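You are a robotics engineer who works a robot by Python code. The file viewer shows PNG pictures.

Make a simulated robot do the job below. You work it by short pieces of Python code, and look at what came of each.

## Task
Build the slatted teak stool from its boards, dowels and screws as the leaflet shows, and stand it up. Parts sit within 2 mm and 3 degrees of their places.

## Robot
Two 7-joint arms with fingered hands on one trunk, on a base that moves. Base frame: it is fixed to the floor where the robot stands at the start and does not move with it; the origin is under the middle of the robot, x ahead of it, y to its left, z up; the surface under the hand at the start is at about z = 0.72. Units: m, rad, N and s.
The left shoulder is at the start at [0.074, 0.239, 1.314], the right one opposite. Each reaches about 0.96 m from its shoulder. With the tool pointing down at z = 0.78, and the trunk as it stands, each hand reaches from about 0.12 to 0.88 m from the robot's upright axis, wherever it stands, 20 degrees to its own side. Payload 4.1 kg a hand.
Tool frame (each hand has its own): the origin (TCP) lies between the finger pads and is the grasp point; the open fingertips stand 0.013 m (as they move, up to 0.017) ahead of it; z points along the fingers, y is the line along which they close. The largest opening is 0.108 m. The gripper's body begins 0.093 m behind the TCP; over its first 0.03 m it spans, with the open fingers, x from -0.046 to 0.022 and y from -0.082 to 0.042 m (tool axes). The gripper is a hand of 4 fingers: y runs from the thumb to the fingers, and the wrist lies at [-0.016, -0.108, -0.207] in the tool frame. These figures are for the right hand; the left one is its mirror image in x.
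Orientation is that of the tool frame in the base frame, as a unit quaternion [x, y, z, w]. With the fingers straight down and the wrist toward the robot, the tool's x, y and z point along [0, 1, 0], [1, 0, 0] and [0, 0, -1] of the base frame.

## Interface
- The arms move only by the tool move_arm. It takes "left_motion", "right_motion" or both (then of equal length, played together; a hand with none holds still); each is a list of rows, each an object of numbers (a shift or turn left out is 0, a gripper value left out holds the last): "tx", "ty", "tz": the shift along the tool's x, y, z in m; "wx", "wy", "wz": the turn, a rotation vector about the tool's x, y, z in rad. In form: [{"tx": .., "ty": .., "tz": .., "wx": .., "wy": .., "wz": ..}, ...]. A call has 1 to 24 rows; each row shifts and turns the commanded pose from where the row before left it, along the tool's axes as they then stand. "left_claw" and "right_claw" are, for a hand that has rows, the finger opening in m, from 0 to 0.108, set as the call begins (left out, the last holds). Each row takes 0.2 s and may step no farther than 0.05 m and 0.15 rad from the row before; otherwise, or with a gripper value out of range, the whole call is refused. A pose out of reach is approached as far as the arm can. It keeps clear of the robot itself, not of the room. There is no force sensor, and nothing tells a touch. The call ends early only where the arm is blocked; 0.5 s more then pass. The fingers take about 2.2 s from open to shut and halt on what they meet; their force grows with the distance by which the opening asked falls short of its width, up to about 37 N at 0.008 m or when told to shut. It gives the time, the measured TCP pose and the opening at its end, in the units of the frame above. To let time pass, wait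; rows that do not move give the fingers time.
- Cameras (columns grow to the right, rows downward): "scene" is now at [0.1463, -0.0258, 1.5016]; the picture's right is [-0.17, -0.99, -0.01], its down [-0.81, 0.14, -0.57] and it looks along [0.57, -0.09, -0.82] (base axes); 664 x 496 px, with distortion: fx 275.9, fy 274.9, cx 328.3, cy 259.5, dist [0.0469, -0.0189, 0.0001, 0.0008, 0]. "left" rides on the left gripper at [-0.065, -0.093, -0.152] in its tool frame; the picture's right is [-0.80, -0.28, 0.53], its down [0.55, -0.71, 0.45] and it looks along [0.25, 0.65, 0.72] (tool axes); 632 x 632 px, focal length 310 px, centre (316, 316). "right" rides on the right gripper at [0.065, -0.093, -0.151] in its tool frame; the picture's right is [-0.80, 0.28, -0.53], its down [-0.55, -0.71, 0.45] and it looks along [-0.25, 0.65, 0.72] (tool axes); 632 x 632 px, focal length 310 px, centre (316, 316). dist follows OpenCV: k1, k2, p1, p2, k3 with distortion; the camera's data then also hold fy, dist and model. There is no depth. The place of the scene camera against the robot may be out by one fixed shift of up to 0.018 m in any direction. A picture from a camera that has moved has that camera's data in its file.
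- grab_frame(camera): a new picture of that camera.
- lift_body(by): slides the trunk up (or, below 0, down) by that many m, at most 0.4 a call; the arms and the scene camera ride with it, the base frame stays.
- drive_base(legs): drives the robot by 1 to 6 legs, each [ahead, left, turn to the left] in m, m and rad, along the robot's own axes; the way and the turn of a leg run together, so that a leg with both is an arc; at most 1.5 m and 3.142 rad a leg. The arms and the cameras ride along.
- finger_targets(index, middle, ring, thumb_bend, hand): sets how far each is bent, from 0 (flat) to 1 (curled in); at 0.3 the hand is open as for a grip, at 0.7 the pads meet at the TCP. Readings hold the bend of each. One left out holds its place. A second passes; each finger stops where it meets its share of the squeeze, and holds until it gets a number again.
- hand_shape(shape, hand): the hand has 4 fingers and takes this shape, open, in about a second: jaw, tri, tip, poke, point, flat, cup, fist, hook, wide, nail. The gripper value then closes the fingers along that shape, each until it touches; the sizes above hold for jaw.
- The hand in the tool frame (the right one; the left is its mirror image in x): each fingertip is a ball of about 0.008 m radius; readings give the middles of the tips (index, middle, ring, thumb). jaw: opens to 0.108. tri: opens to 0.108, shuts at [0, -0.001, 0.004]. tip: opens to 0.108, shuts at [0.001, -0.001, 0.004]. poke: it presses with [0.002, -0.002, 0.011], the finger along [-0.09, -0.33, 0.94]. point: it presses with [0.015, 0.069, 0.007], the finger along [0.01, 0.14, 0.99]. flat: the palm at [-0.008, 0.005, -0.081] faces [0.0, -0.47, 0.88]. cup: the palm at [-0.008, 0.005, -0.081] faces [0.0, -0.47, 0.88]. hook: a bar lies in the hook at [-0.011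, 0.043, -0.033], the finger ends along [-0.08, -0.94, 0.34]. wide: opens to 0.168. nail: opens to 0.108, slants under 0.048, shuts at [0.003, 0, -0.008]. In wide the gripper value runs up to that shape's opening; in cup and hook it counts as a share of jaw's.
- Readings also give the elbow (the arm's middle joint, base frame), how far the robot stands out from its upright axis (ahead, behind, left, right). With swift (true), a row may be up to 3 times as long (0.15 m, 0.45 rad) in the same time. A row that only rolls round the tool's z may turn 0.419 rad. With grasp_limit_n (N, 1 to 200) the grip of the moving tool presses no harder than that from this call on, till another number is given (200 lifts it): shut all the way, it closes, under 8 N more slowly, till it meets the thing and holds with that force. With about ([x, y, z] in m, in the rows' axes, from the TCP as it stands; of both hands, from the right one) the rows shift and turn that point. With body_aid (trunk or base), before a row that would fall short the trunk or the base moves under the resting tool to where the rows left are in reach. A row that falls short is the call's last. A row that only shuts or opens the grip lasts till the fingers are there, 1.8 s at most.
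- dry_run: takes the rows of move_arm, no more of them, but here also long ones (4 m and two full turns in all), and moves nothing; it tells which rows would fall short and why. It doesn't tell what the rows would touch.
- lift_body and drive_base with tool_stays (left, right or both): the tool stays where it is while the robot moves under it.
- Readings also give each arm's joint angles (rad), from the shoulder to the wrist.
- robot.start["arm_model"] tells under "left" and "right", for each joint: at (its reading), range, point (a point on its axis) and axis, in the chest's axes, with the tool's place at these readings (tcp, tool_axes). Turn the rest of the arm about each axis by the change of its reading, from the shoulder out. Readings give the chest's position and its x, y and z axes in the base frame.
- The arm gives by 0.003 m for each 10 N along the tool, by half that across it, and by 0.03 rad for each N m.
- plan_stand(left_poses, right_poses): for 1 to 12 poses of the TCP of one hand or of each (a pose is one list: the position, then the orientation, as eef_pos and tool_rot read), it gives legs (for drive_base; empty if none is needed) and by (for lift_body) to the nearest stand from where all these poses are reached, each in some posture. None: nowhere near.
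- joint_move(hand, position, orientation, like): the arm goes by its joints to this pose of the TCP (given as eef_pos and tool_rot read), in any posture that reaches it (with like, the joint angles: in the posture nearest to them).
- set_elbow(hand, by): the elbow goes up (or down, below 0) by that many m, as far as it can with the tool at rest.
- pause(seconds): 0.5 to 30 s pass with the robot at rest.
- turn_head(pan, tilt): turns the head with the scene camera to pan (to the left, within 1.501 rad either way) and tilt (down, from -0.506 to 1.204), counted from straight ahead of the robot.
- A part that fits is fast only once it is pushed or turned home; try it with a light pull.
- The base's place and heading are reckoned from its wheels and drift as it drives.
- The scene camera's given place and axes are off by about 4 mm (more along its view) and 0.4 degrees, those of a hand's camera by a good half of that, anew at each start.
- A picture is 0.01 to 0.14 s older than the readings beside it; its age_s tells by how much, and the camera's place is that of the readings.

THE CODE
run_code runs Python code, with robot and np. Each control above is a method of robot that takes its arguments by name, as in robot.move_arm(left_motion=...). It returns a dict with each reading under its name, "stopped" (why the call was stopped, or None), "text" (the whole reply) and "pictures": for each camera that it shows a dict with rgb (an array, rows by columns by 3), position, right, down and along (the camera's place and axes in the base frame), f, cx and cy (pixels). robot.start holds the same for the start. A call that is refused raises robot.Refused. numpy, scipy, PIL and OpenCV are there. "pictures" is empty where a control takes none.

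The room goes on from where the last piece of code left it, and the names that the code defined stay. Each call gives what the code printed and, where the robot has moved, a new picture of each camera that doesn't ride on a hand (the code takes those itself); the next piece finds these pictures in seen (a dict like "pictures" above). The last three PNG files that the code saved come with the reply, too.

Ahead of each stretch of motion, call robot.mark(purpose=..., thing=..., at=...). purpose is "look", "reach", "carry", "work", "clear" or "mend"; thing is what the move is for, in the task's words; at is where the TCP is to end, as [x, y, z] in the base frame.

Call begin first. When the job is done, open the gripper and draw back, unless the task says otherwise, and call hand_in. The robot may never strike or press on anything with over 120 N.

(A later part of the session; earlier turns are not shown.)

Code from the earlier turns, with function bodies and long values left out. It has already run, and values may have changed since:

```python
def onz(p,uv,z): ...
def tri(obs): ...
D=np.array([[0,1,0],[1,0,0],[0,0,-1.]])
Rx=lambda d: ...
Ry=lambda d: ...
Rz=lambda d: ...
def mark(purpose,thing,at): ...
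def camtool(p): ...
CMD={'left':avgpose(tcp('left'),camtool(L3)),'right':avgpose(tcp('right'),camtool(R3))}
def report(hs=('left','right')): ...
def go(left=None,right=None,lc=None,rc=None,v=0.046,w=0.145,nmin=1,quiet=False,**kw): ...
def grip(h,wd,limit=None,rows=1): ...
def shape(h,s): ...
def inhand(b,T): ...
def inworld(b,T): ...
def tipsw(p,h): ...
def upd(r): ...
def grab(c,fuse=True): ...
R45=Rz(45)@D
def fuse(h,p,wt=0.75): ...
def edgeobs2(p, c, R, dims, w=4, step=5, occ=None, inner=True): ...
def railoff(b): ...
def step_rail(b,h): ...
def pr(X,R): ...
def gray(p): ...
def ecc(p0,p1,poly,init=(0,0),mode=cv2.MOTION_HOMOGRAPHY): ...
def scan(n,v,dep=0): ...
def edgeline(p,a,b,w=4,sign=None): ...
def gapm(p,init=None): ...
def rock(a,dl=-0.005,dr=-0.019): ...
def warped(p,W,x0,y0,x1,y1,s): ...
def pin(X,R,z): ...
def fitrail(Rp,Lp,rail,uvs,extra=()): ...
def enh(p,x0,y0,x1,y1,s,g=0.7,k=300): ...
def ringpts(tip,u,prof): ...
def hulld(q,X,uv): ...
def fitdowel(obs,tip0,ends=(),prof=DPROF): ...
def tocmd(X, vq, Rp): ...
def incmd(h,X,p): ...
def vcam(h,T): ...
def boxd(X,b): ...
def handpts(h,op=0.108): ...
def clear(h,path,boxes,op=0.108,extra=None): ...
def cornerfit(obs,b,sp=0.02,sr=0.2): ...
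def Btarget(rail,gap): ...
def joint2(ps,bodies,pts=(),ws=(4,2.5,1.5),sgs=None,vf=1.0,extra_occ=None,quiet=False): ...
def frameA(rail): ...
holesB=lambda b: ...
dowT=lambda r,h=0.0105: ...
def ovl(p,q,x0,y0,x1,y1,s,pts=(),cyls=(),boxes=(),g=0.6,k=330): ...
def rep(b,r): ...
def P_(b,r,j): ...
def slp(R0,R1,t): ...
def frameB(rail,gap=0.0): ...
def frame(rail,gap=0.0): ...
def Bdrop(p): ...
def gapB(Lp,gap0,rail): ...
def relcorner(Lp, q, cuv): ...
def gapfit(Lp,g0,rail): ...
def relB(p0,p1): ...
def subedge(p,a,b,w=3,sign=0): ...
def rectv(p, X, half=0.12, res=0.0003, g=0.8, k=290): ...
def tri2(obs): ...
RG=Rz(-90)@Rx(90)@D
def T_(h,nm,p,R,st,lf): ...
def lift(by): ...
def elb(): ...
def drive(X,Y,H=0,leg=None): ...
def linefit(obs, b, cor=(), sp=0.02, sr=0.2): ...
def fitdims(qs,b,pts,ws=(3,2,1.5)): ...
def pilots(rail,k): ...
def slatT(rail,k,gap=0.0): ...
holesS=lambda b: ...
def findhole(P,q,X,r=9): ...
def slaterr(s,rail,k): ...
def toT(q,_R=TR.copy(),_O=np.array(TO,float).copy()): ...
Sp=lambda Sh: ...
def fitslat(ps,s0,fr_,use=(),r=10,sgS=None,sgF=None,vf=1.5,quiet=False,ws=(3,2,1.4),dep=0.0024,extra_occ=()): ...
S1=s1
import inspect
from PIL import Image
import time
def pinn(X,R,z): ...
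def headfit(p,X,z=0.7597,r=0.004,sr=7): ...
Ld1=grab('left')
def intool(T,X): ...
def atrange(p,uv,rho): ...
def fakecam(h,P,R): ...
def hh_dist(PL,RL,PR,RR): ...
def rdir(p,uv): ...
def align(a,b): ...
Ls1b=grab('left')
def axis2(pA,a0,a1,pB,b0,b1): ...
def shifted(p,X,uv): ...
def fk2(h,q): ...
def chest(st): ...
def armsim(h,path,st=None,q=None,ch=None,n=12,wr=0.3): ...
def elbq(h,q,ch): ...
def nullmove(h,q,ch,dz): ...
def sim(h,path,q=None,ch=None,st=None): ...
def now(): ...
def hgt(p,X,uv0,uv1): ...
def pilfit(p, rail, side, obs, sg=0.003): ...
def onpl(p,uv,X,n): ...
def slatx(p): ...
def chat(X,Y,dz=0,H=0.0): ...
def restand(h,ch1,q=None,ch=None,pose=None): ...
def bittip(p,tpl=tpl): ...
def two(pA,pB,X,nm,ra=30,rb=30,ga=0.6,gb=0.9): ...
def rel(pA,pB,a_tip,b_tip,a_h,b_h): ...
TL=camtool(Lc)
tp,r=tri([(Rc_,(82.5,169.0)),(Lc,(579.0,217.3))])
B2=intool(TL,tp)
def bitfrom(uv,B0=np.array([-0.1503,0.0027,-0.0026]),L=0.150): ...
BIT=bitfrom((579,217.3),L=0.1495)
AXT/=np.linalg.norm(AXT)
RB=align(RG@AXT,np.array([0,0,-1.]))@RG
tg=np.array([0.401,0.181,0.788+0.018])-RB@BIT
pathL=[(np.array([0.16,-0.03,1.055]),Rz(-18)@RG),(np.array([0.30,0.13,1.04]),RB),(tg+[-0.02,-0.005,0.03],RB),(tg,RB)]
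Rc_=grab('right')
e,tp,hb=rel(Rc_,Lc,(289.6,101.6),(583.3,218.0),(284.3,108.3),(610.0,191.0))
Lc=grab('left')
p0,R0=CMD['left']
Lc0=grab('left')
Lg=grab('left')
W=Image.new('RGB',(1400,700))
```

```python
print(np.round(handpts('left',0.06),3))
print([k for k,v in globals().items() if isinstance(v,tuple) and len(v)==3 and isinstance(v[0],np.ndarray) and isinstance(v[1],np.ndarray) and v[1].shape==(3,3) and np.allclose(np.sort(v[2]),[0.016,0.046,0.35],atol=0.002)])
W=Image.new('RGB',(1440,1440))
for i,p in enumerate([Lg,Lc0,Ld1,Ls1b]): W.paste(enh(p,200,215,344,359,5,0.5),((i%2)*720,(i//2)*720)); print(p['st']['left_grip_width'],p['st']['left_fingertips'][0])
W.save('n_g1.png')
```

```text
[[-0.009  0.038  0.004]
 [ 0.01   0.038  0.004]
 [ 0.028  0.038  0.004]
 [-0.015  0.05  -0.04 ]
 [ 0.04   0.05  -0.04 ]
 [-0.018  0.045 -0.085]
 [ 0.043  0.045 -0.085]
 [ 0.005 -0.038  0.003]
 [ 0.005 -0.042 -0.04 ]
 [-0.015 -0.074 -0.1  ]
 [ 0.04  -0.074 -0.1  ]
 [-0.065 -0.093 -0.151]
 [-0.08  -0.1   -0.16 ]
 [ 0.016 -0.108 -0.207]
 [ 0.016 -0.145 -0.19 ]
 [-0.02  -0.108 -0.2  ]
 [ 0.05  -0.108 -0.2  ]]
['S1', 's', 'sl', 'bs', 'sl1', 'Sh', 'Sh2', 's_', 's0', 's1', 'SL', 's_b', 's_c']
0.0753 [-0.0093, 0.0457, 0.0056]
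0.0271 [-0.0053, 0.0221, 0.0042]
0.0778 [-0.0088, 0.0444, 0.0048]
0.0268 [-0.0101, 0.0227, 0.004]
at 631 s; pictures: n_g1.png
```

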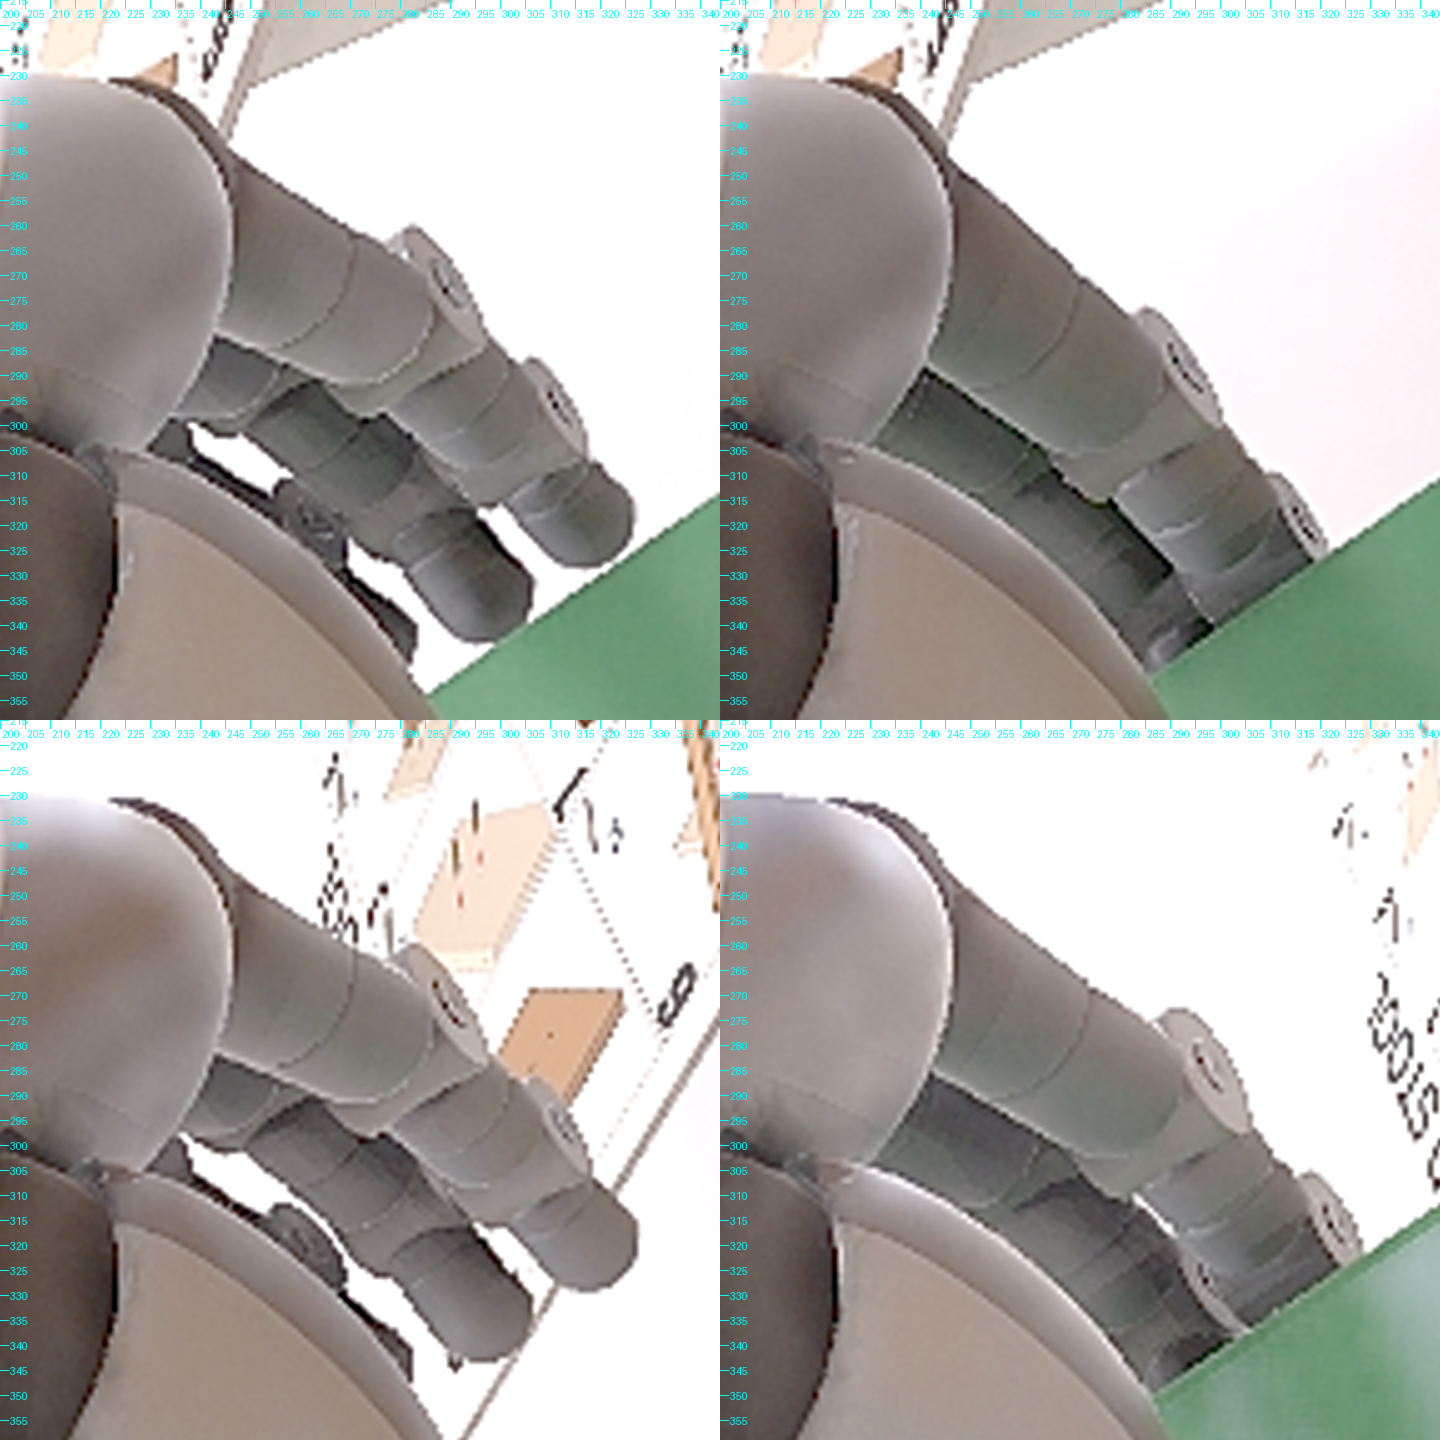

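```python
st=now(); p0,R0=CMD['left']
pick=np.array([0.289,0.279,0.7355])
pathA=[(p0+[-0.07,0.003,0.012],R0),(np.array([0.27,0.215,0.93]),slp(R0,D,0.35)),(np.array([0.26,0.265,0.90]),slp(R0,D,0.8)),(np.array([0.275,0.279,0.84]),D)]
qa=sim('left',pathA+[(pick,D)],st=st)
for yw,C in [(-60,(0.12,-0.05,1.09)),(-45,(0.10,-0.05,1.09)),(-60,(0.16,-0.08,1.09))]:
    print(yw,C); C=np.array(C)
    RL=Rz(yw)@RG; RR=Rz(90+yw)@Rx(90)@D
    print(np.round(RL[:,2]+RR[:,2],3))
    sim('left',[(pick+[0,0,0.15],D),(np.array([0.22,0.22,1.02]),slp(D,RG,0.5)),(np.array([0.17,0.10,1.10]),Rz(-15)@RG),(C+[0,0,0.018],RL),(C-0.08*RL[:,2],RL),(np.array([0.236,0.2,0.965]),Rz(-20)@RG)],q=qa,st=st)
    sim('right',[(C-0.1*RR[:,2],RR),(C,RR),(np.array([0.12,-0.08,1.02]),slp(RR,D,0.6)),(np.array([0.12,-0.045,0.86]),Rz(2)@D),(np.array([0.12,-0.045,0.87]),Rz(2)@Ry(20)@D)],st=st)
```

```text
[0.339 0.174 0.887] [ 0.81  0.83 -1.92  0.95 -1.79 -1.07  1.76] elb [0.022 0.338 1.223] wr [0.13 0.28 0.91] mg 0.64 j3
  [0.27  0.215 0.93 ] [ 0.72  1.14 -1.78  1.58 -1.24 -0.91  1.67] elb [-0.042  0.425  1.28 ] wr [0.06 0.25 1.02] mg 0.78 j3
  [0.26  0.265 0.9  ] [ 0.75  1.23 -1.72  1.71 -0.44 -0.67  1.83] elb [-0.051  0.441  1.313] wr [0.11 0.27 1.08] mg 0.80 j4
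  [0.275 0.279 0.84 ] [ 0.79  1.13 -1.75  1.5  -0.06 -0.44  1.91] elb [-0.024  0.418  1.293] wr [0.17 0.3  1.05] mg 0.81 j3
  [0.289 0.279 0.736] [ 0.61  0.87 -1.58  1.03 -0.22 -0.25  1.95] elb [-0.029  0.363  1.193] wr [0.18 0.3  0.94] mg 0.99 j3
-60 (0.12, -0.05, 1.09)
[ 0.  0. -0.]
  [0.289 0.279 0.886] [ 0.92  1.19 -1.84  1.6   0.04 -0.46  1.88] elb [-0.014  0.423  1.334] wr [0.18 0.3  1.09] mg 0.73 j3
  [0.22 0.22 1.02] [ 0.83  1.37 -1.86  2.03 -0.89 -0.99  1.58] elb [-0.07   0.461  1.358] wr [0.02 0.23 1.13] mg 0.48 j4
  [0.17 0.1  1.1 ] [ 0.99  1.36 -1.95  1.96 -1.9  -0.91  1.42] elb [-0.049  0.453  1.383] wr [-0.    0.26  1.12] mg 0.55 j4
  [ 0.12  -0.05   1.108] [ 1.36  1.03 -2.11  1.84 -2.47 -0.95  1.97] elb [0.073 0.352 1.414] wr [0.11 0.18 1.12] mg 0.39 j5
  [0.08  0.019 1.09 ] [ 1.31  1.15 -2.19  1.86 -2.57 -1.05  1.93] elb [0.039 0.389 1.414] wr [0.07 0.25 1.11] mg 0.29 j5
  [0.236 0.2   0.965] [ 0.88  1.12 -1.99  1.24 -2.17 -1.23  1.88] elb [-0.008  0.41   1.303] wr [0.08 0.37 0.98] mg 0.58 j3
  [ 0.17  -0.137  1.09 ] [ 0.28  0.55 -0.49  1.8   2.06 -0.83  0.23] elb [-0.106 -0.559  1.115] wr [ 0.18 -0.37  1.07] mg 0.71 j4
  [ 0.12 -0.05  1.09] [ 0.28  0.49 -0.69  1.95  1.84 -0.59  0.38] elb [-0.106 -0.534  1.099] wr [ 0.13 -0.28  1.07] mg 0.56 j4
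  [ 0.12 -0.08  1.02] [ 0.29  0.44 -0.96  2.23  0.29 -1.19  1.3 ] elb [-0.102 -0.51   1.088] wr [ 0.06 -0.23  1.19] mg 0.29 j4
  [ 0.12  -0.045  0.86 ] [ 0.34  0.12 -1.29  1.65 -0.27 -1.45  1.4 ] elb [-0.094 -0.381  1.059] wr [ 0.01 -0.06  1.07] mg 0.52 j2
  [ 0.12  -0.045  0.87 ] [ 0.42  0.06 -1.11  1.64  0.13 -1.61  1.21] elb [-0.066 -0.359  1.072] wr [ 0.09 -0.06  1.1 ] mg 0.40 j6
-45 (0.1, -0.05, 1.09)
[ 0.  0. -0.]
  [0.289 0.279 0.886] [ 0.92  1.19 -1.84  1.6   0.04 -0.46  1.88] elb [-0.014  0.423  1.334] wr [0.18 0.3  1.09] mg 0.73 j3
  [0.22 0.22 1.02] [ 0.83  1.37 -1.86  2.03 -0.89 -0.99  1.58] elb [-0.07   0.461  1.358] wr [0.02 0.23 1.13] mg 0.48 j4
  [0.17 0.1  1.1 ] [ 0.99  1.36 -1.95  1.96 -1.9  -0.91  1.42] elb [-0.049  0.453  1.383] wr [-0.    0.26  1.12] mg 0.55 j4
  [ 0.1   -0.05   1.108] [ 1.19  1.12 -2.03  2.01 -2.2  -0.78  1.62] elb [0.038 0.389 1.381] wr [0.03 0.17 1.12] mg 0.50 j4
  [0.043 0.007 1.09 ] [ 1.12  1.24 -2.13  2.06 -2.32 -0.87  1.58] elb [-0.001  0.422  1.381] wr [-0.03  0.23  1.11] mg 0.44 j3
  [0.236 0.2   0.965] [ 0.89  1.11 -2.    1.24 -2.16 -1.24  1.88] elb [-0.006  0.409  1.304] wr [0.08 0.37 0.98] mg 0.56 j3
  [ 0.171 -0.121  1.09 ] [ 0.45  0.5  -0.54  1.58  2.2  -1.09  0.14] elb [-0.043 -0.531  1.133] wr [ 0.24 -0.34  1.07] mg 0.67 j5
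  [ 0.1  -0.05  1.09] [ 0.38  0.47 -0.68  1.81  2.05 -0.87  0.24] elb [-0.068 -0.52   1.111] wr [ 0.17 -0.27  1.07] mg 0.70 j4
  [ 0.12 -0.08  1.02] [ 0.44  0.55 -1.03  2.21  0.46 -1.12  1.34] elb [-0.054 -0.535  1.128] wr [ 0.08 -0.23  1.19] mg 0.30 j4
  [ 0.12  -0.045  0.86 ] [ 0.43  0.16 -1.38  1.67 -0.2  -1.48  1.5 ] elb [-0.064 -0.39   1.074] wr [ 0.01 -0.06  1.07] mg 0.53 j6
  [ 0.12  -0.045  0.87 ] [ 0.5   0.12 -1.2   1.67  0.22 -1.59  1.32] elb [-0.038 -0.374  1.088] wr [ 0.09 -0.06  1.1 ] mg 0.42 j6
-60 (0.16, -0.08, 1.09)
[ 0.  0. -0.]
  [0.289 0.279 0.886] [ 0.92  1.19 -1.84  1.6   0.04 -0.46  1.88] elb [-0.014  0.423  1.334] wr [0.18 0.3  1.09] mg 0.73 j3
  [0.22 0.22 1.02] [ 0.83  1.37 -1.86  2.03 -0.89 -0.99  1.58] elb [-0.07   0.461  1.358] wr [0.02 0.23 1.13] mg 0.48 j4
  [0.17 0.1  1.1 ] [ 0.99  1.36 -1.95  1.96 -1.9  -0.91  1.42] elb [-0.049  0.453  1.383] wr [-0.    0.26  1.12] mg 0.55 j4
  [ 0.16  -0.08   1.108] [ 1.38  0.94 -2.08  1.73 -2.43 -0.96  2.03] elb [0.094 0.322 1.411] wr [0.15 0.15 1.12] mg 0.43 j5
  [ 0.12  -0.011  1.09 ] [ 1.33  1.06 -2.15  1.78 -2.52 -1.05  1.98] elb [0.063 0.363 1.41 ] wr [0.11 0.22 1.11] mg 0.34 j5
  [0.236 0.2   0.965] [ 0.89  1.12 -1.99  1.24 -2.17 -1.23  1.88] elb [-0.007  0.41   1.303] wr [0.08 0.37 0.98] mg 0.58 j3
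  [ 0.21  -0.167  1.09 ] [ 0.35  0.56 -0.45  1.65  2.16 -0.92  0.16] elb [-0.08  -0.561  1.13 ] wr [ 0.22 -0.4   1.07] mg 0.70 j5
  [ 0.16 -0.08  1.09] [ 0.33  0.51 -0.62  1.84  2.   -0.68  0.28] elb [-0.086 -0.541  1.113] wr [ 0.17 -0.31  1.07] mg 0.68 j4
  [ 0.12 -0.08  1.02] [ 0.34  0.48 -1.01  2.23  0.29 -1.16  1.37] elb [-0.088 -0.521  1.1  ] wr [ 0.06 -0.23  1.19] mg 0.29 j4
  [ 0.12  -0.045  0.86 ] [ 0.38  0.14 -1.33  1.66 -0.24 -1.47  1.45] elb [-0.08  -0.386  1.066] wr [ 0.01 -0.06  1.07] mg 0.54 j6
  [ 0.12  -0.045  0.87 ] [ 0.46  0.09 -1.15  1.66  0.18 -1.6   1.27] elb [-0.052 -0.367  1.079] wr [ 0.09 -0.06  1.1 ] mg 0.40 j6
at 631 s; pictures: none, as the robot has not moved
```

```python
mark('reach','slat',pick)
go(left=pathA,v=0.035); elb()
shape('right','jaw')
time.sleep(0.2)
Lh=grab('left')
s2=(np.array([0.316,0.261,0.728]),Rz(90)@np.eye(3),np.array([0.35,0.046,0.016])); print(S1[1],S1[2])
blk=(np.array([0.405,0.2205,0.7535]),np.eye(3),np.array([0.07,0.193,0.067]))
ovl(Lh,Lh,0,0,632,632,2,boxes=[s2,blk]).save('n_h1.png')
```

```text
rows 26 t 638.1
left tcp [0.2743 0.2805 0.8413] off(mm) [-0.7  1.5  1.3] rot(mrad) [1. 4. 2.] grip 0.0754 q [ 0.83  1.14 -1.83  1.49 -0.17 -0.42  2.06]
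elbows [-0.029  0.39   1.308] [-0.174 -0.662  1.136]
right jaw 0.103 [[0.0074, 0.0596, 0.0044], [-0.0101, 0.0567, 0.0037], [-0.0286, 0.0554, 0.0013], [-0.007, -0.0603, 0.0023]]
[[-0.0393 -0.9992 -0.005 ]
 [ 0.9992 -0.0393 -0.0005]
 [ 0.0003 -0.005   1.    ]] [0.35, 0.046, 0.016]
at 639 s; pictures: scene, n_h1.png
```

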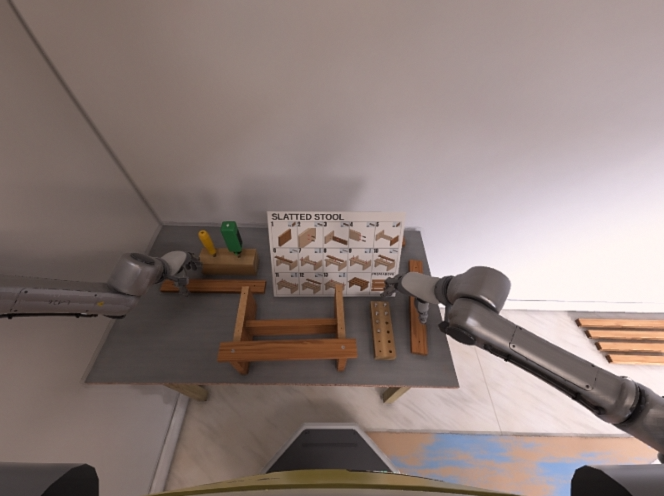

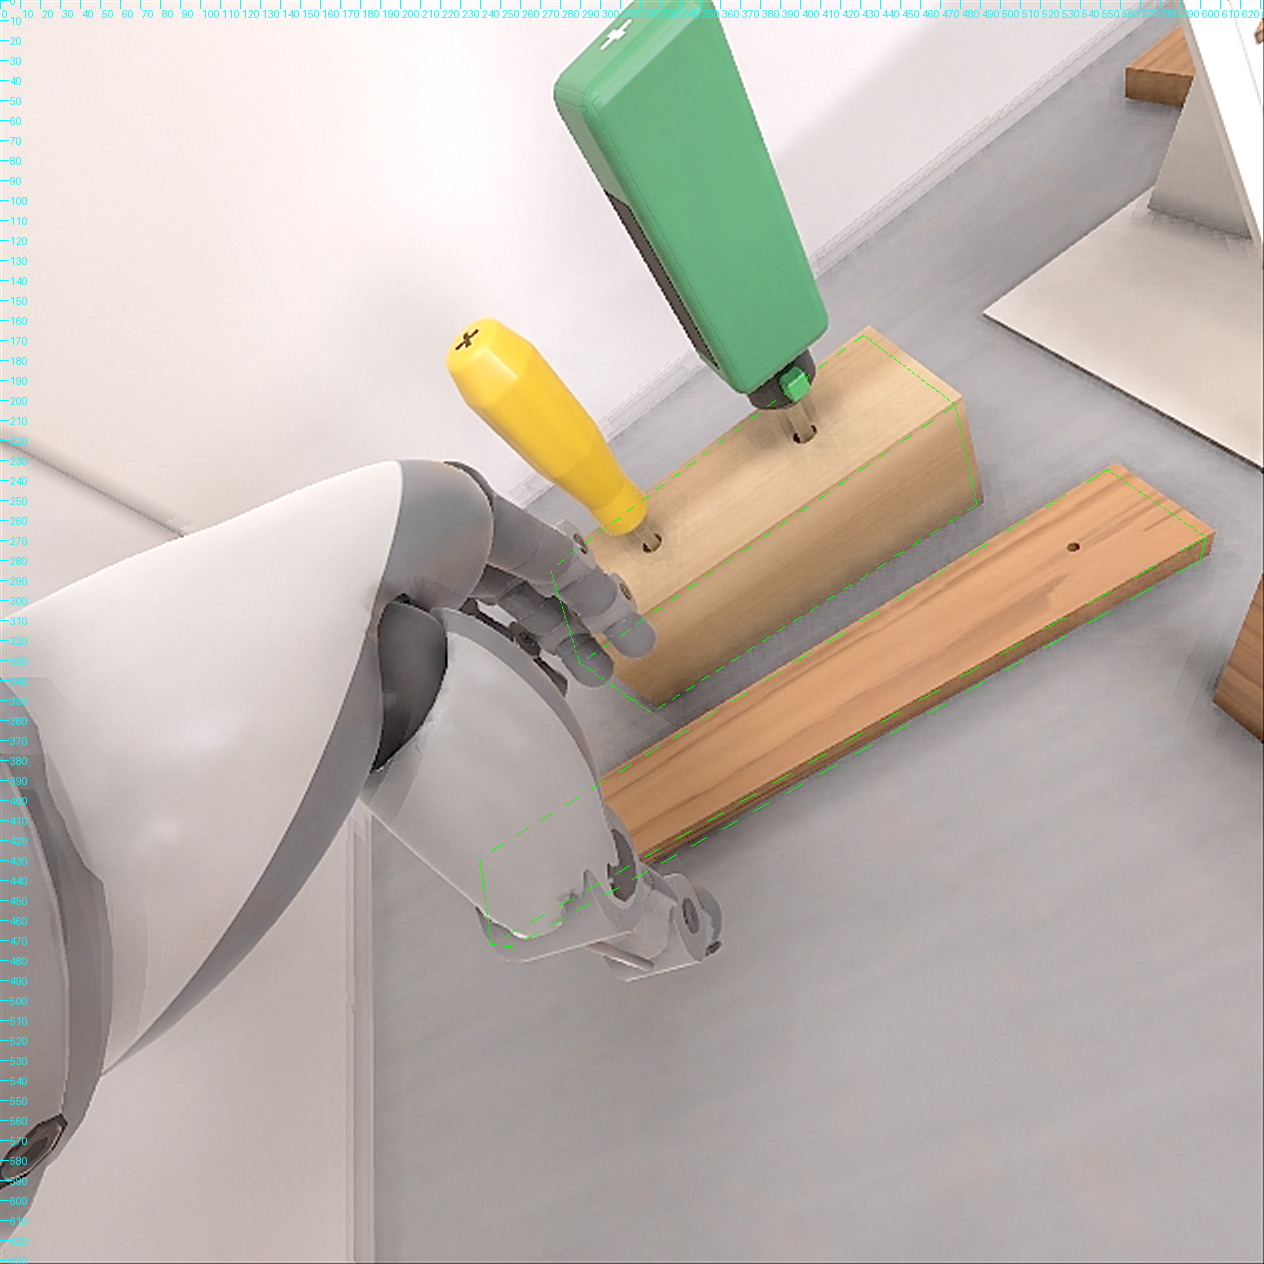

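```python
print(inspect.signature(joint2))
for nm,uv,z in [('far-right',(558,231.5),0.736),('near-right',(607,265.5),0.736),('near-right-b',(606.5,277),0.72),('far',(301,387),0.736),('hole',(536.7,273.5),0.736),('blk b-left',(328,354),0.72),('blk b-right',(491.5,251),0.72),('blk t-right',(481,199),0.787),('blk t-back',(434.5,162.5),0.787)]:
    print(nm,onz(Lh,uv,z))
W=Image.new('RGB',(1440,720))
W.paste(enh(Lh,540,215,630,305,8,0.9),(0,0)); W.paste(enh(Lh,285,335,375,425,8,0.9),(720,0)); W.save('n_h2.png')
```

```text
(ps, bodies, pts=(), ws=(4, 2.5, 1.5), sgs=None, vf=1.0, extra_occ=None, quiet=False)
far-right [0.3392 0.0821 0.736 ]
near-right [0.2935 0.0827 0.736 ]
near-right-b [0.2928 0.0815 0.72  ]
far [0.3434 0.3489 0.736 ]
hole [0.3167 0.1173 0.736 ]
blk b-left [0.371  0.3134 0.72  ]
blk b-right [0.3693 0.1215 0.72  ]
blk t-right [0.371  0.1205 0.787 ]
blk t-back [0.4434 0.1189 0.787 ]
at 639 s; pictures: n_h2.png
```

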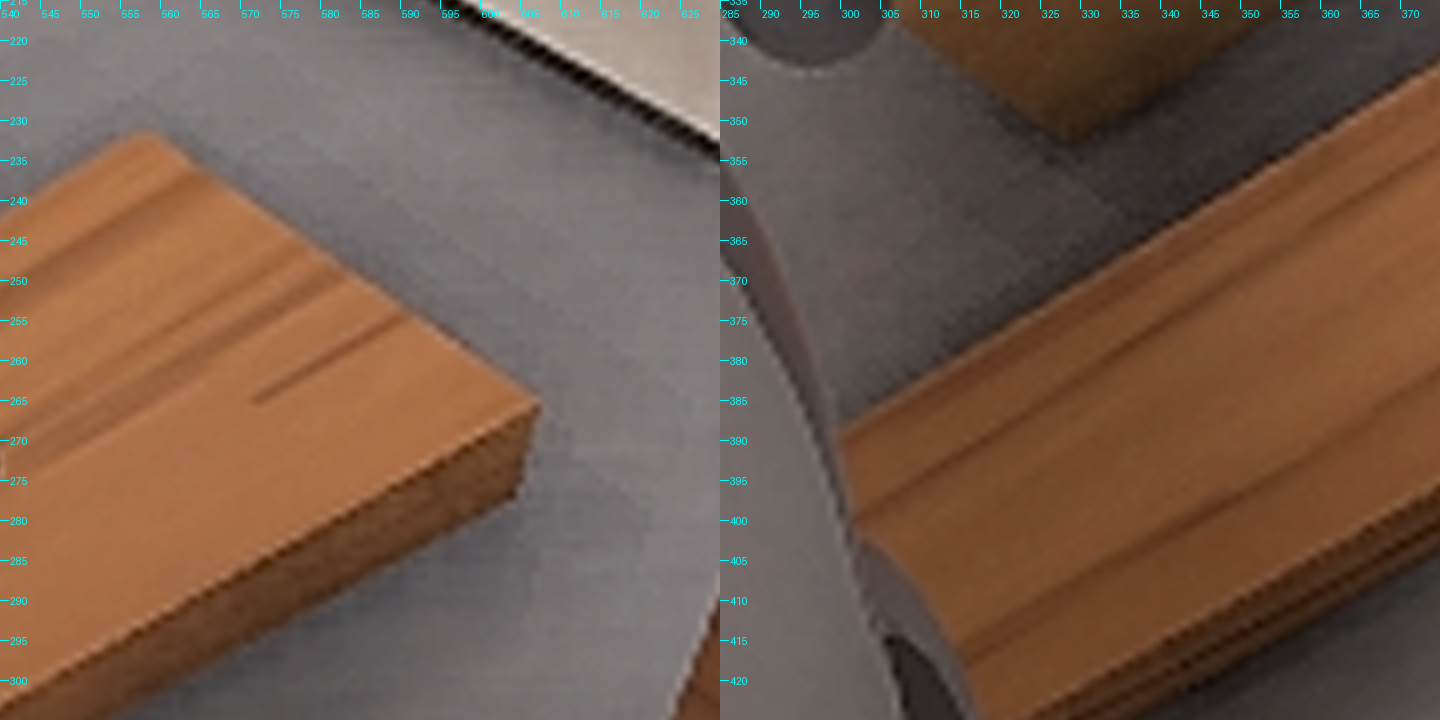

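```python
RP=Rz(-0.5)@D
s2=(np.array([0.3178,0.2574,0.728]),Rz(89.5),np.array([0.35,0.046,0.016]))
fuse('left',Lh)
go(left=[(np.array([0.288,0.2754,0.80]),RP),(np.array([0.2905,0.2754,0.765]),RP)],lc=0.108,v=0.018)
time.sleep(0.3)
Lh2=grab('left'); print(np.round(tipsw(Lh2,'left'),4))
ovl(Lh2,Lh2,220,180,520,480,4,boxes=[s2]).save('n_h3.png')
```

```text
rows 6 t 640.6
left tcp [0.2899 0.2759 0.7657] off(mm) [-0.6  0.5  0.7] rot(mrad) [-2.  1. -6.] grip 0.1035 q [ 0.68  0.96 -1.68  1.15 -0.29 -0.28  2.08]
[[0.3515 0.2659 0.7614]
 [0.351  0.2851 0.7619]
 [0.3523 0.3021 0.7652]
 [0.2289 0.2844 0.7629]]
at 641 s; pictures: scene, n_h3.png
```

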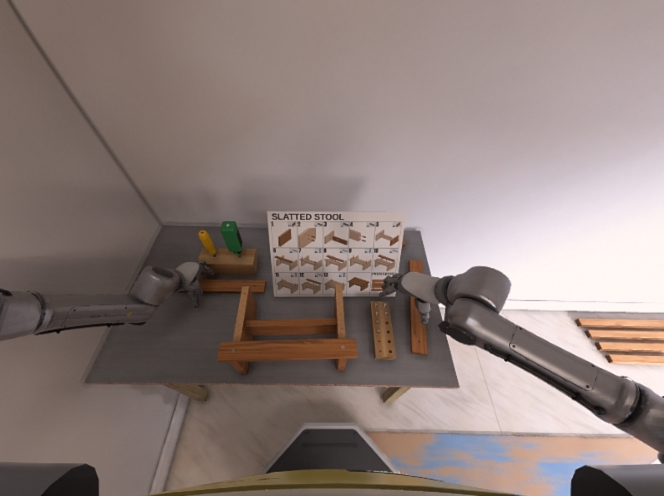

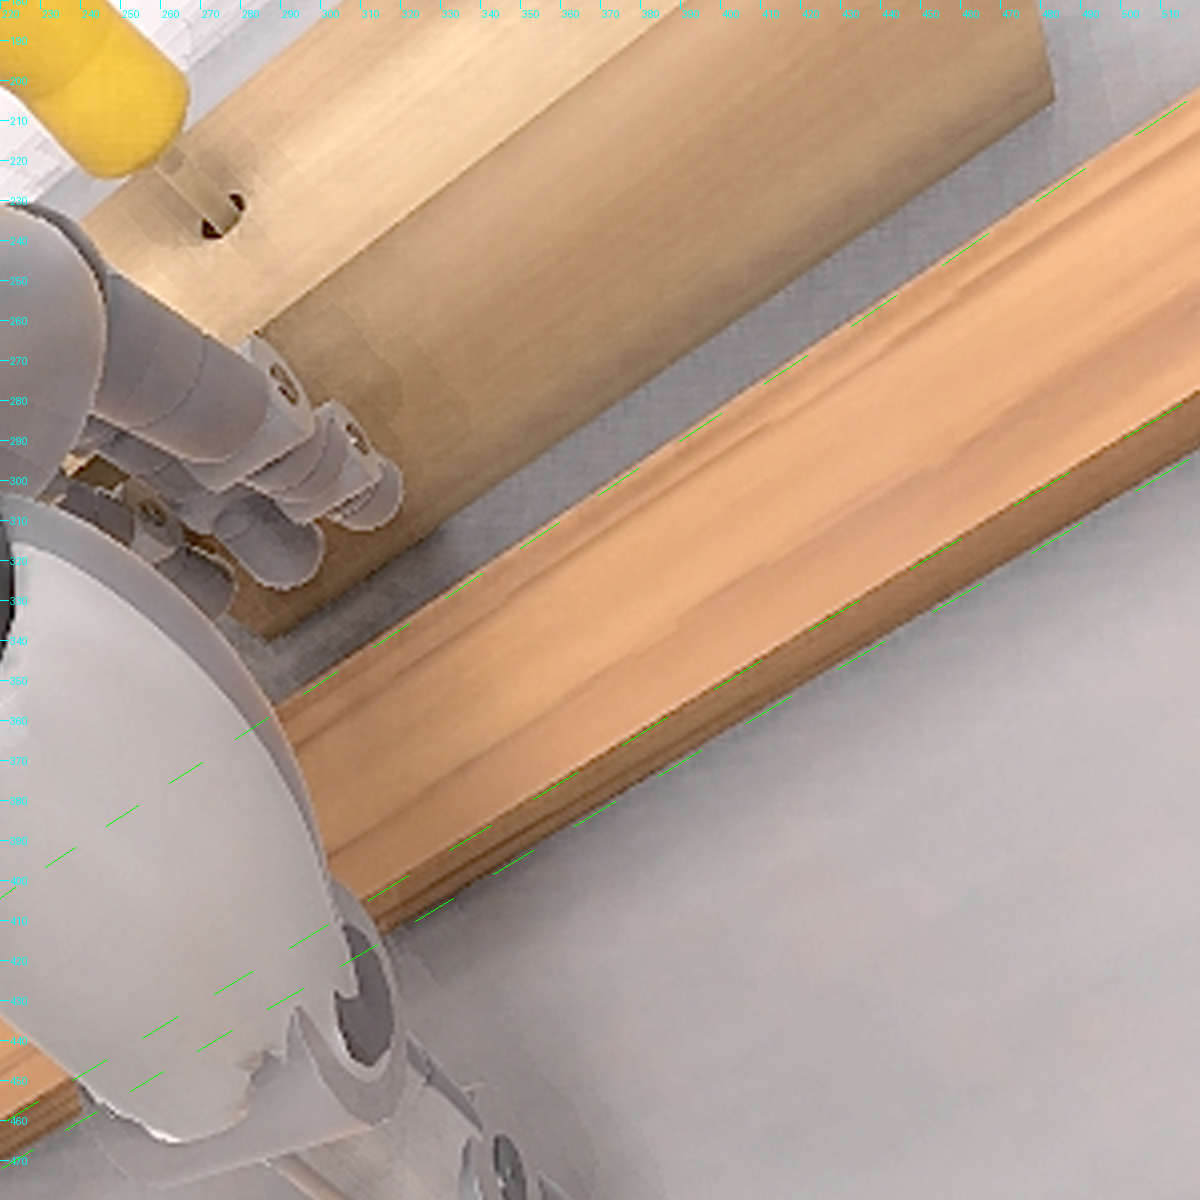

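```python
go(left=[(np.array([0.2908,0.2754,0.7345]),RP)],v=0.012)
grip('left',0.025,limit=200)
time.sleep(0.3)
Lh3=grab('left'); print(np.round(tipsw(Lh3,'left'),4)); report(('left',))
T=camtool(Lh3)
s2g=(np.array([T[0][0],0.2574,0.728]),Rz(89.5),np.array([0.35,0.046,0.016]))
bod,vs=joint2([Lh3],[[s2g]],quiet=False) if 0 else (None,None)
ovl(Lh3,Lh3,180,150,632,520,3,boxes=[s2g]).save('n_h4.png')
```

```text
rows 3 t 642.2
left tcp [0.2891 0.2762 0.7352] off(mm) [-1.7  0.8  0.7] rot(mrad) [-2. -1. -6.] grip 0.1035 q [ 0.6   0.87 -1.57  1.01 -0.35 -0.22  2.06]
left grip 0.0462 bend [0.53, 0.5, 0.49, 0.53] tips [[-0.0088, 0.0285, 0.0053], [0.0103, 0.0338, 0.0055], [0.0272, 0.037, 0.0007], [0.0027, -0.0312, 0.0029]]
[[0.3188 0.2671 0.7303]
 [0.3244 0.2861 0.7301]
 [0.3278 0.303  0.7349]
 [0.2593 0.2795 0.7326]]
left tcp [0.2896 0.276  0.7355] off(mm) [-1.2  0.6  1. ] rot(mrad) [-2. -1. -6.] grip 0.0462 q [ 0.6   0.87 -1.57  1.01 -0.35 -0.22  2.06]
at 645 s; pictures: scene, n_h4.png
```

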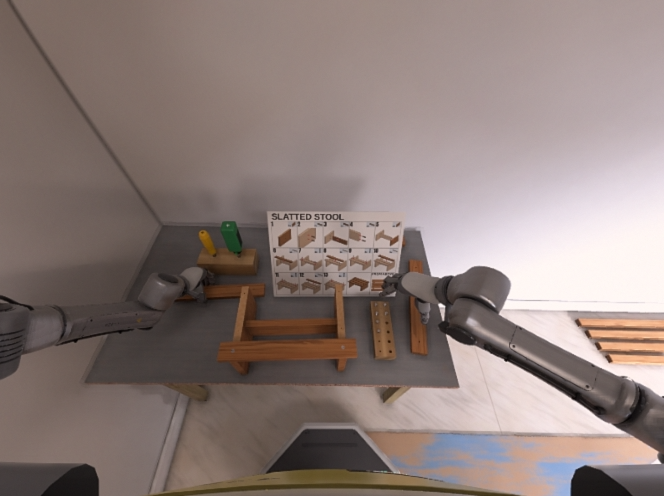

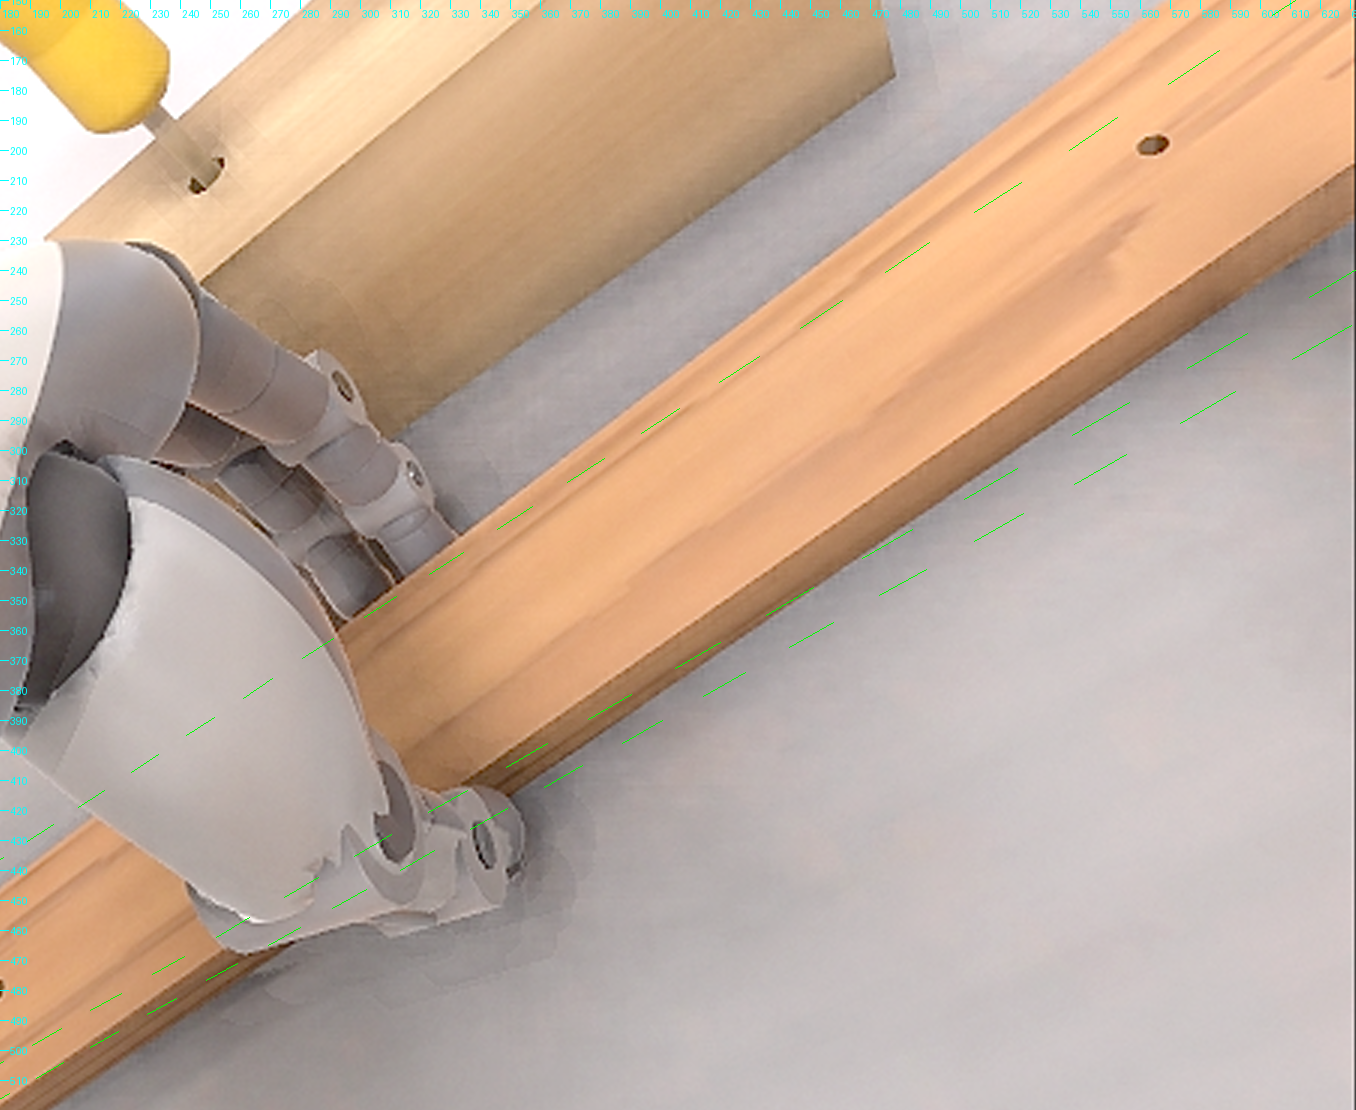

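```python
r=robot.pause(seconds=0.6); upd(r)
Lh4=grab('left'); print(Lh4['st']['left_fingertips'],Lh4['st']['left_bend'],Lh4['st']['left_grip_width'])
def fitone(ps,b,sg=None,quiet=True):
    bod,vs=joint2(ps,[b],quiet=quiet); return bod,vs
h1_=onz(Lh4,(564,198),0.736); print(h1_)
ovl(Lh4,Lh4,150,150,632,520,2.8,boxes=[s2g]).save('n_h5.png')
```

```text
[[-0.0095, 0.0301, 0.0043], [0.0105, 0.0303, 0.0035], [0.0272, 0.0291, 0.0006], [0.0015, -0.0264, 0.003]] [0.53, 0.54, 0.55, 0.55] 0.0383
[0.3032 0.1189 0.736 ]
at 646 s; pictures: scene, n_h5.png
```

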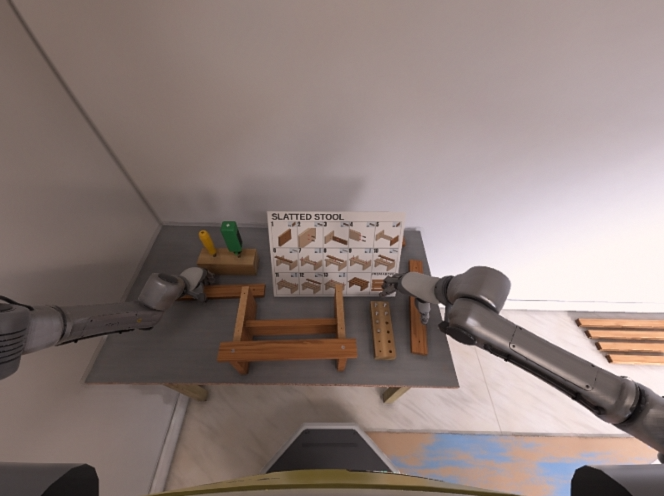

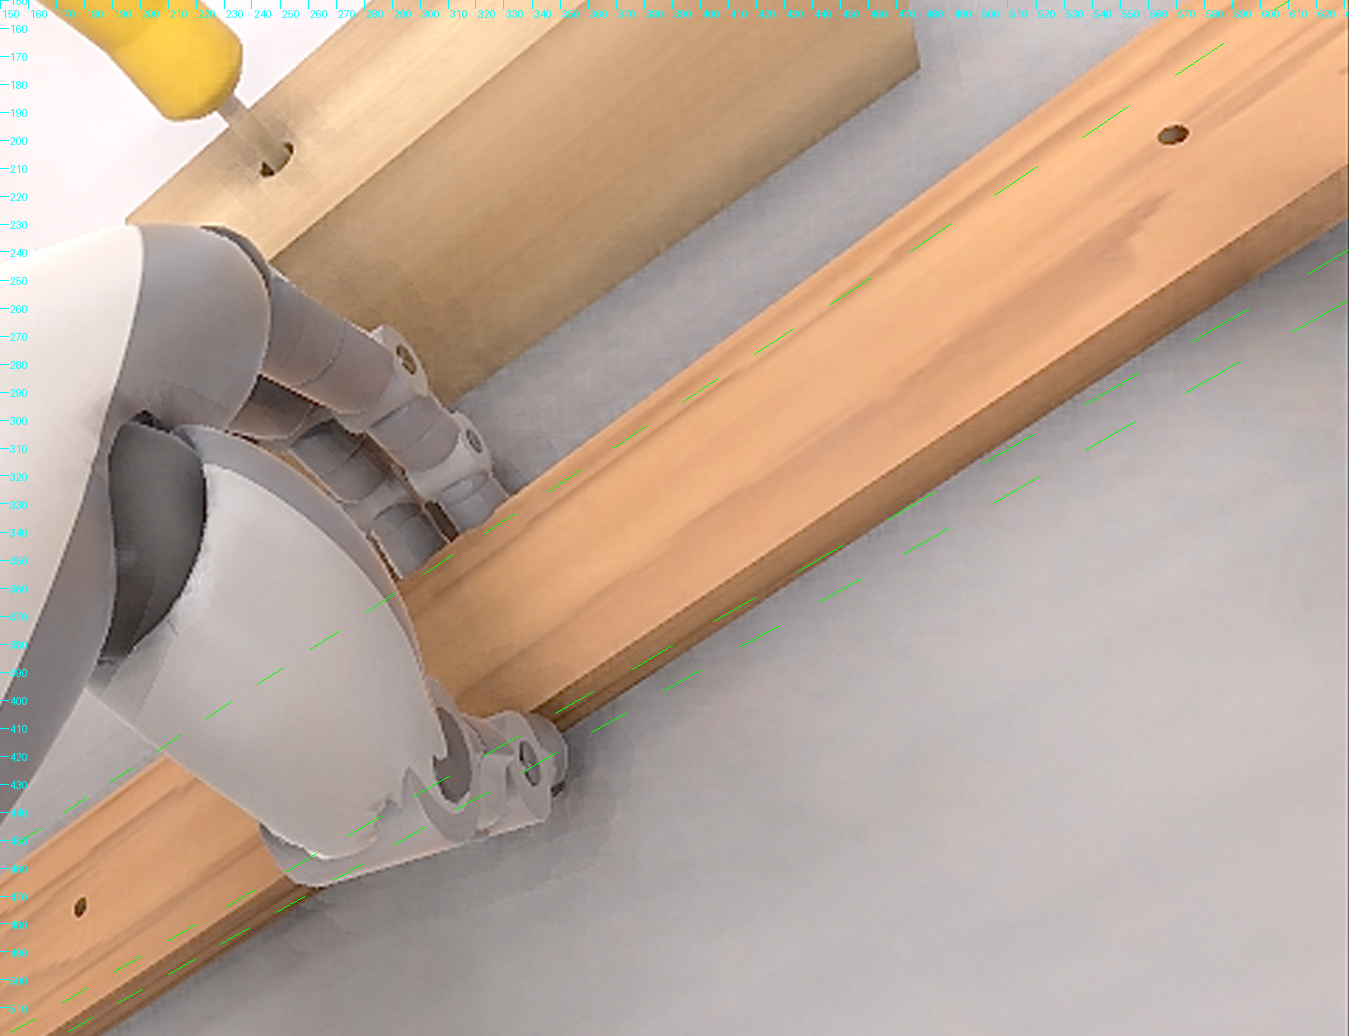

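```python
def slat_from_holes(p,ua,ub,z):
    a=onz(p,ua,z); b=onz(p,ub,z); x=(b-a)/np.linalg.norm(b-a); zz=np.array([0,0,1.]); y=np.cross(zz,x)
    print('hole dist',np.linalg.norm(b-a)); return ((a+b)/2-0.008*zz,np.column_stack([x,y,zz]),np.array([0.35,0.046,0.016]))
s2g=slat_from_holes(Lh4,(568.7,197.7),(178.5,474),0.736); Sg=inhand(s2g,camtool(Lh4)); print(Sg[0],Sg[1][:,0])
mark('carry','slat',(0.14,-0.06,1.108))
p0,R0=CMD['left']
go(left=[(p0+[-0.003,0,0.035],R0)],v=0.015)
Lh5=grab('left'); print(Lh5['st']['left_fingertips'])
ovl(Lh5,Lh5,150,150,632,520,2.8,boxes=[inworld(Sg,camtool(Lh5))]).save('n_h6.png')
```

```text
hole dist 0.28261664172495937
[-0.0176  0.0049  0.0072] [ 0.9981 -0.0622  0.    ]
rows 3 t 646.6
left tcp [0.2886 0.2764 0.7688] off(mm) [ 0.8  1.  -0.7] rot(mrad) [ 1. -2. -6.] grip 0.0362 q [ 0.68  0.96 -1.69  1.17 -0.3  -0.29  2.09]
[[-0.0082, 0.0313, 0.0042], [0.0105, 0.0303, 0.0035], [0.0272, 0.0291, 0.0006], [0.0015, -0.0264, 0.003]]
at 647 s; pictures: scene, n_h6.png
```

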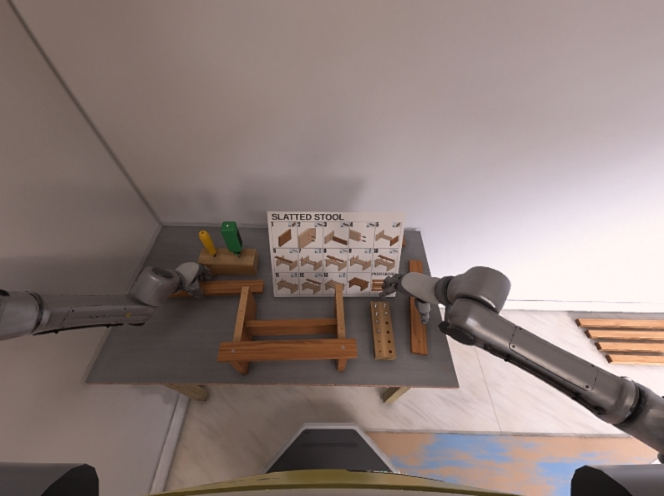

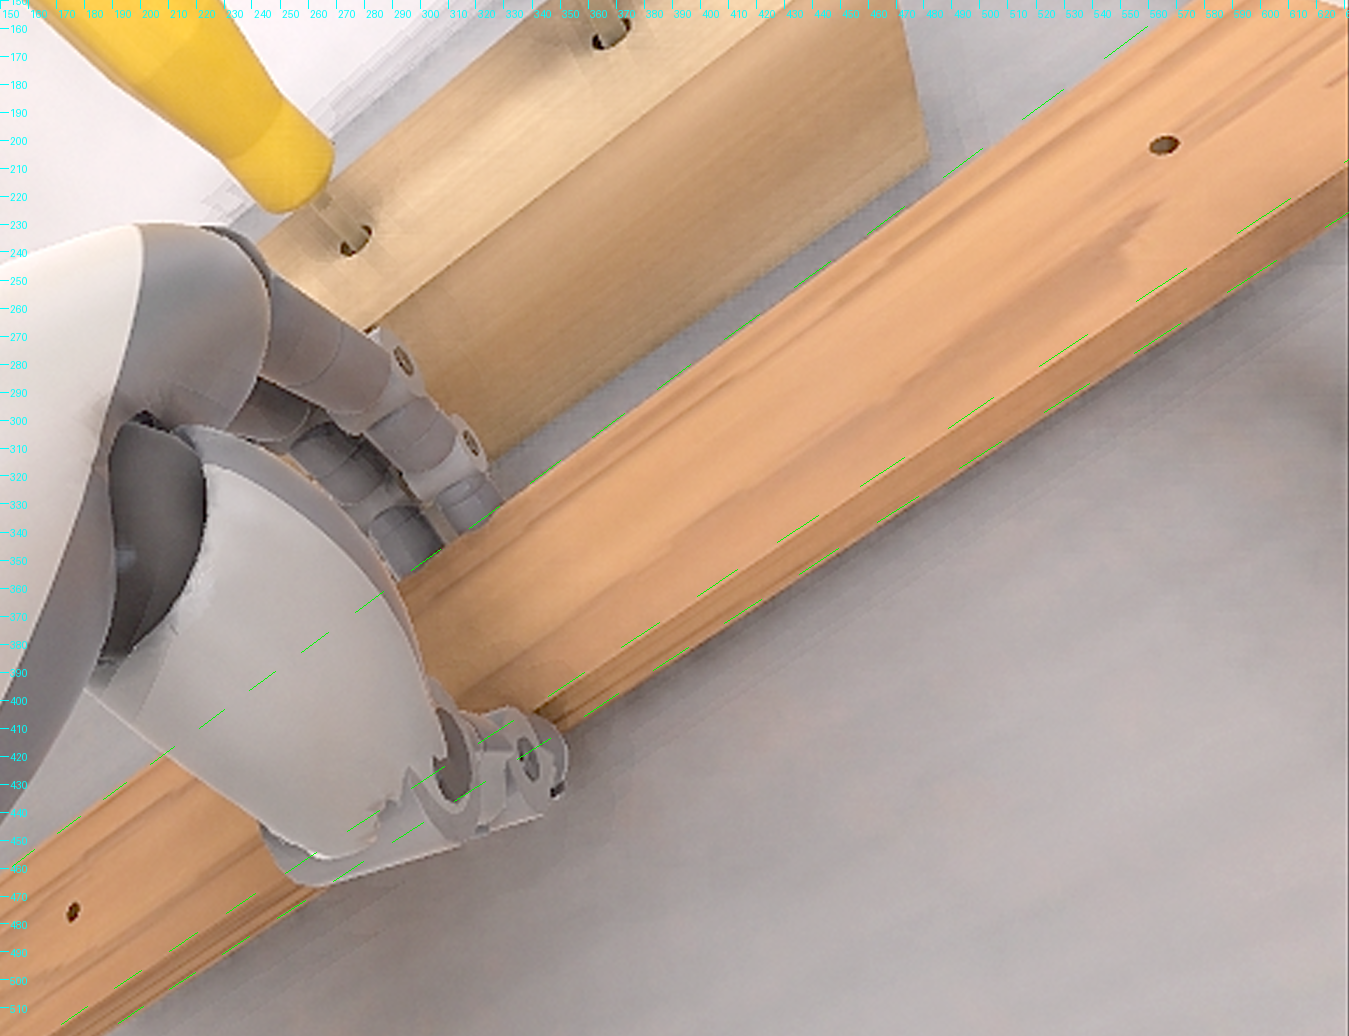

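```python
C=np.array([0.14,-0.06,1.09]); yw=-55
RL0=Rz(yw)@RG; RR=Rz(90+yw)@Rx(90)@D
RL=align(RL0@Sg[1][:,0],np.array([0,0,1.]))@RL0
PL=C-RL@Sg[0]; print(PL)
pathL=[(np.array([0.282,0.27,0.89]),RP),(np.array([0.25,0.19,1.03]),slp(D,RG,0.5)),(np.array([0.19,0.08,1.10]),Rz(-15)@RG),(PL,RL)]
PR=C+[0,0,-0.0155]
pathR=[(np.array([0.20,-0.28,1.0]),slp(R45,RR,0.5)),(PR-0.085*RR[:,2],RR)]
sim('left',pathL,st=now()); sim('right',pathR,st=now())
go(left=pathL,right=pathR,rc=0.08,v=0.046,w=0.148); elb()
time.sleep(0.2)
Li=grab('left'); Ri=grab('right'); print(Li['st']['left_fingertips'])
Sw=inworld(Sg,camtool(Li))
W=Image.new('RGB',(1400,700))
W.paste(ovl(Li,Li,0,0,632,632,1.1,boxes=[Sw]),(0,0)); W.paste(ovl(Ri,Ri,0,0,632,632,1.1,boxes=[Sw]),(700,0)); W.save('n_i1.png')
```

```text
[ 0.139  -0.052   1.1079]
  [0.282 0.27  0.89 ] [ 1.    1.19 -1.95  1.63 -0.03 -0.48  1.99] elb [-0.003  0.42   1.348] wr [0.17 0.29 1.1 ] mg 0.61 j3
  [0.25 0.19 1.03] [ 1.04  1.27 -2.03  2.03 -0.77 -1.07  1.59] elb [-0.02   0.435  1.371] wr [0.05 0.2  1.14] mg 0.48 j4
  [0.19 0.08 1.1 ] [ 1.18  1.25 -2.18  1.93 -1.75 -1.01  1.35] elb [0.002 0.422 1.393] wr [0.02 0.24 1.12] mg 0.38 j3
  [ 0.139 -0.052  1.108] [ 1.47  0.95 -2.29  1.83 -2.23 -0.99  1.76] elb [0.094 0.322 1.434] wr [0.11 0.18 1.13] mg 0.27 j3
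  [ 0.2  -0.28  1.  ] [ 0.4   0.85 -0.61  1.8   1.75 -0.92 -0.02] elb [-0.081 -0.636  1.202] wr [ 0.21 -0.47  1.13] mg 0.71 j4
  [ 0.189 -0.13   1.074] [ 0.38  0.52 -0.53  1.62  2.17 -0.94  0.12] elb [-0.068 -0.542  1.124] wr [ 0.22 -0.36  1.06] mg 0.70 j5
rows 29 t 654.9
left tcp [ 0.1374 -0.0521  1.1067] off(mm) [-1.6 -0.1 -1.2] rot(mrad) [ 1.  1. -7.] grip 0.036 q [ 1.38  1.03 -2.17  1.86 -2.35 -0.91  1.82]
right tcp [ 0.19   -0.1292  1.0772] off(mm) [1.2 0.4 2.7] rot(mrad) [-3. -3.  6.] grip 0.0803 q [ 0.36  0.49 -0.5   1.66  2.1  -0.95  0.16]
elbows [0.072 0.322 1.422] [-0.077 -0.557  1.098]
[[-0.0081, 0.0301, 0.0045], [0.0105, 0.0303, 0.0035], [0.0275, 0.029, -0.0004], [0.0015, -0.0264, 0.003]]
at 655 s; pictures: scene, n_i1.png
```

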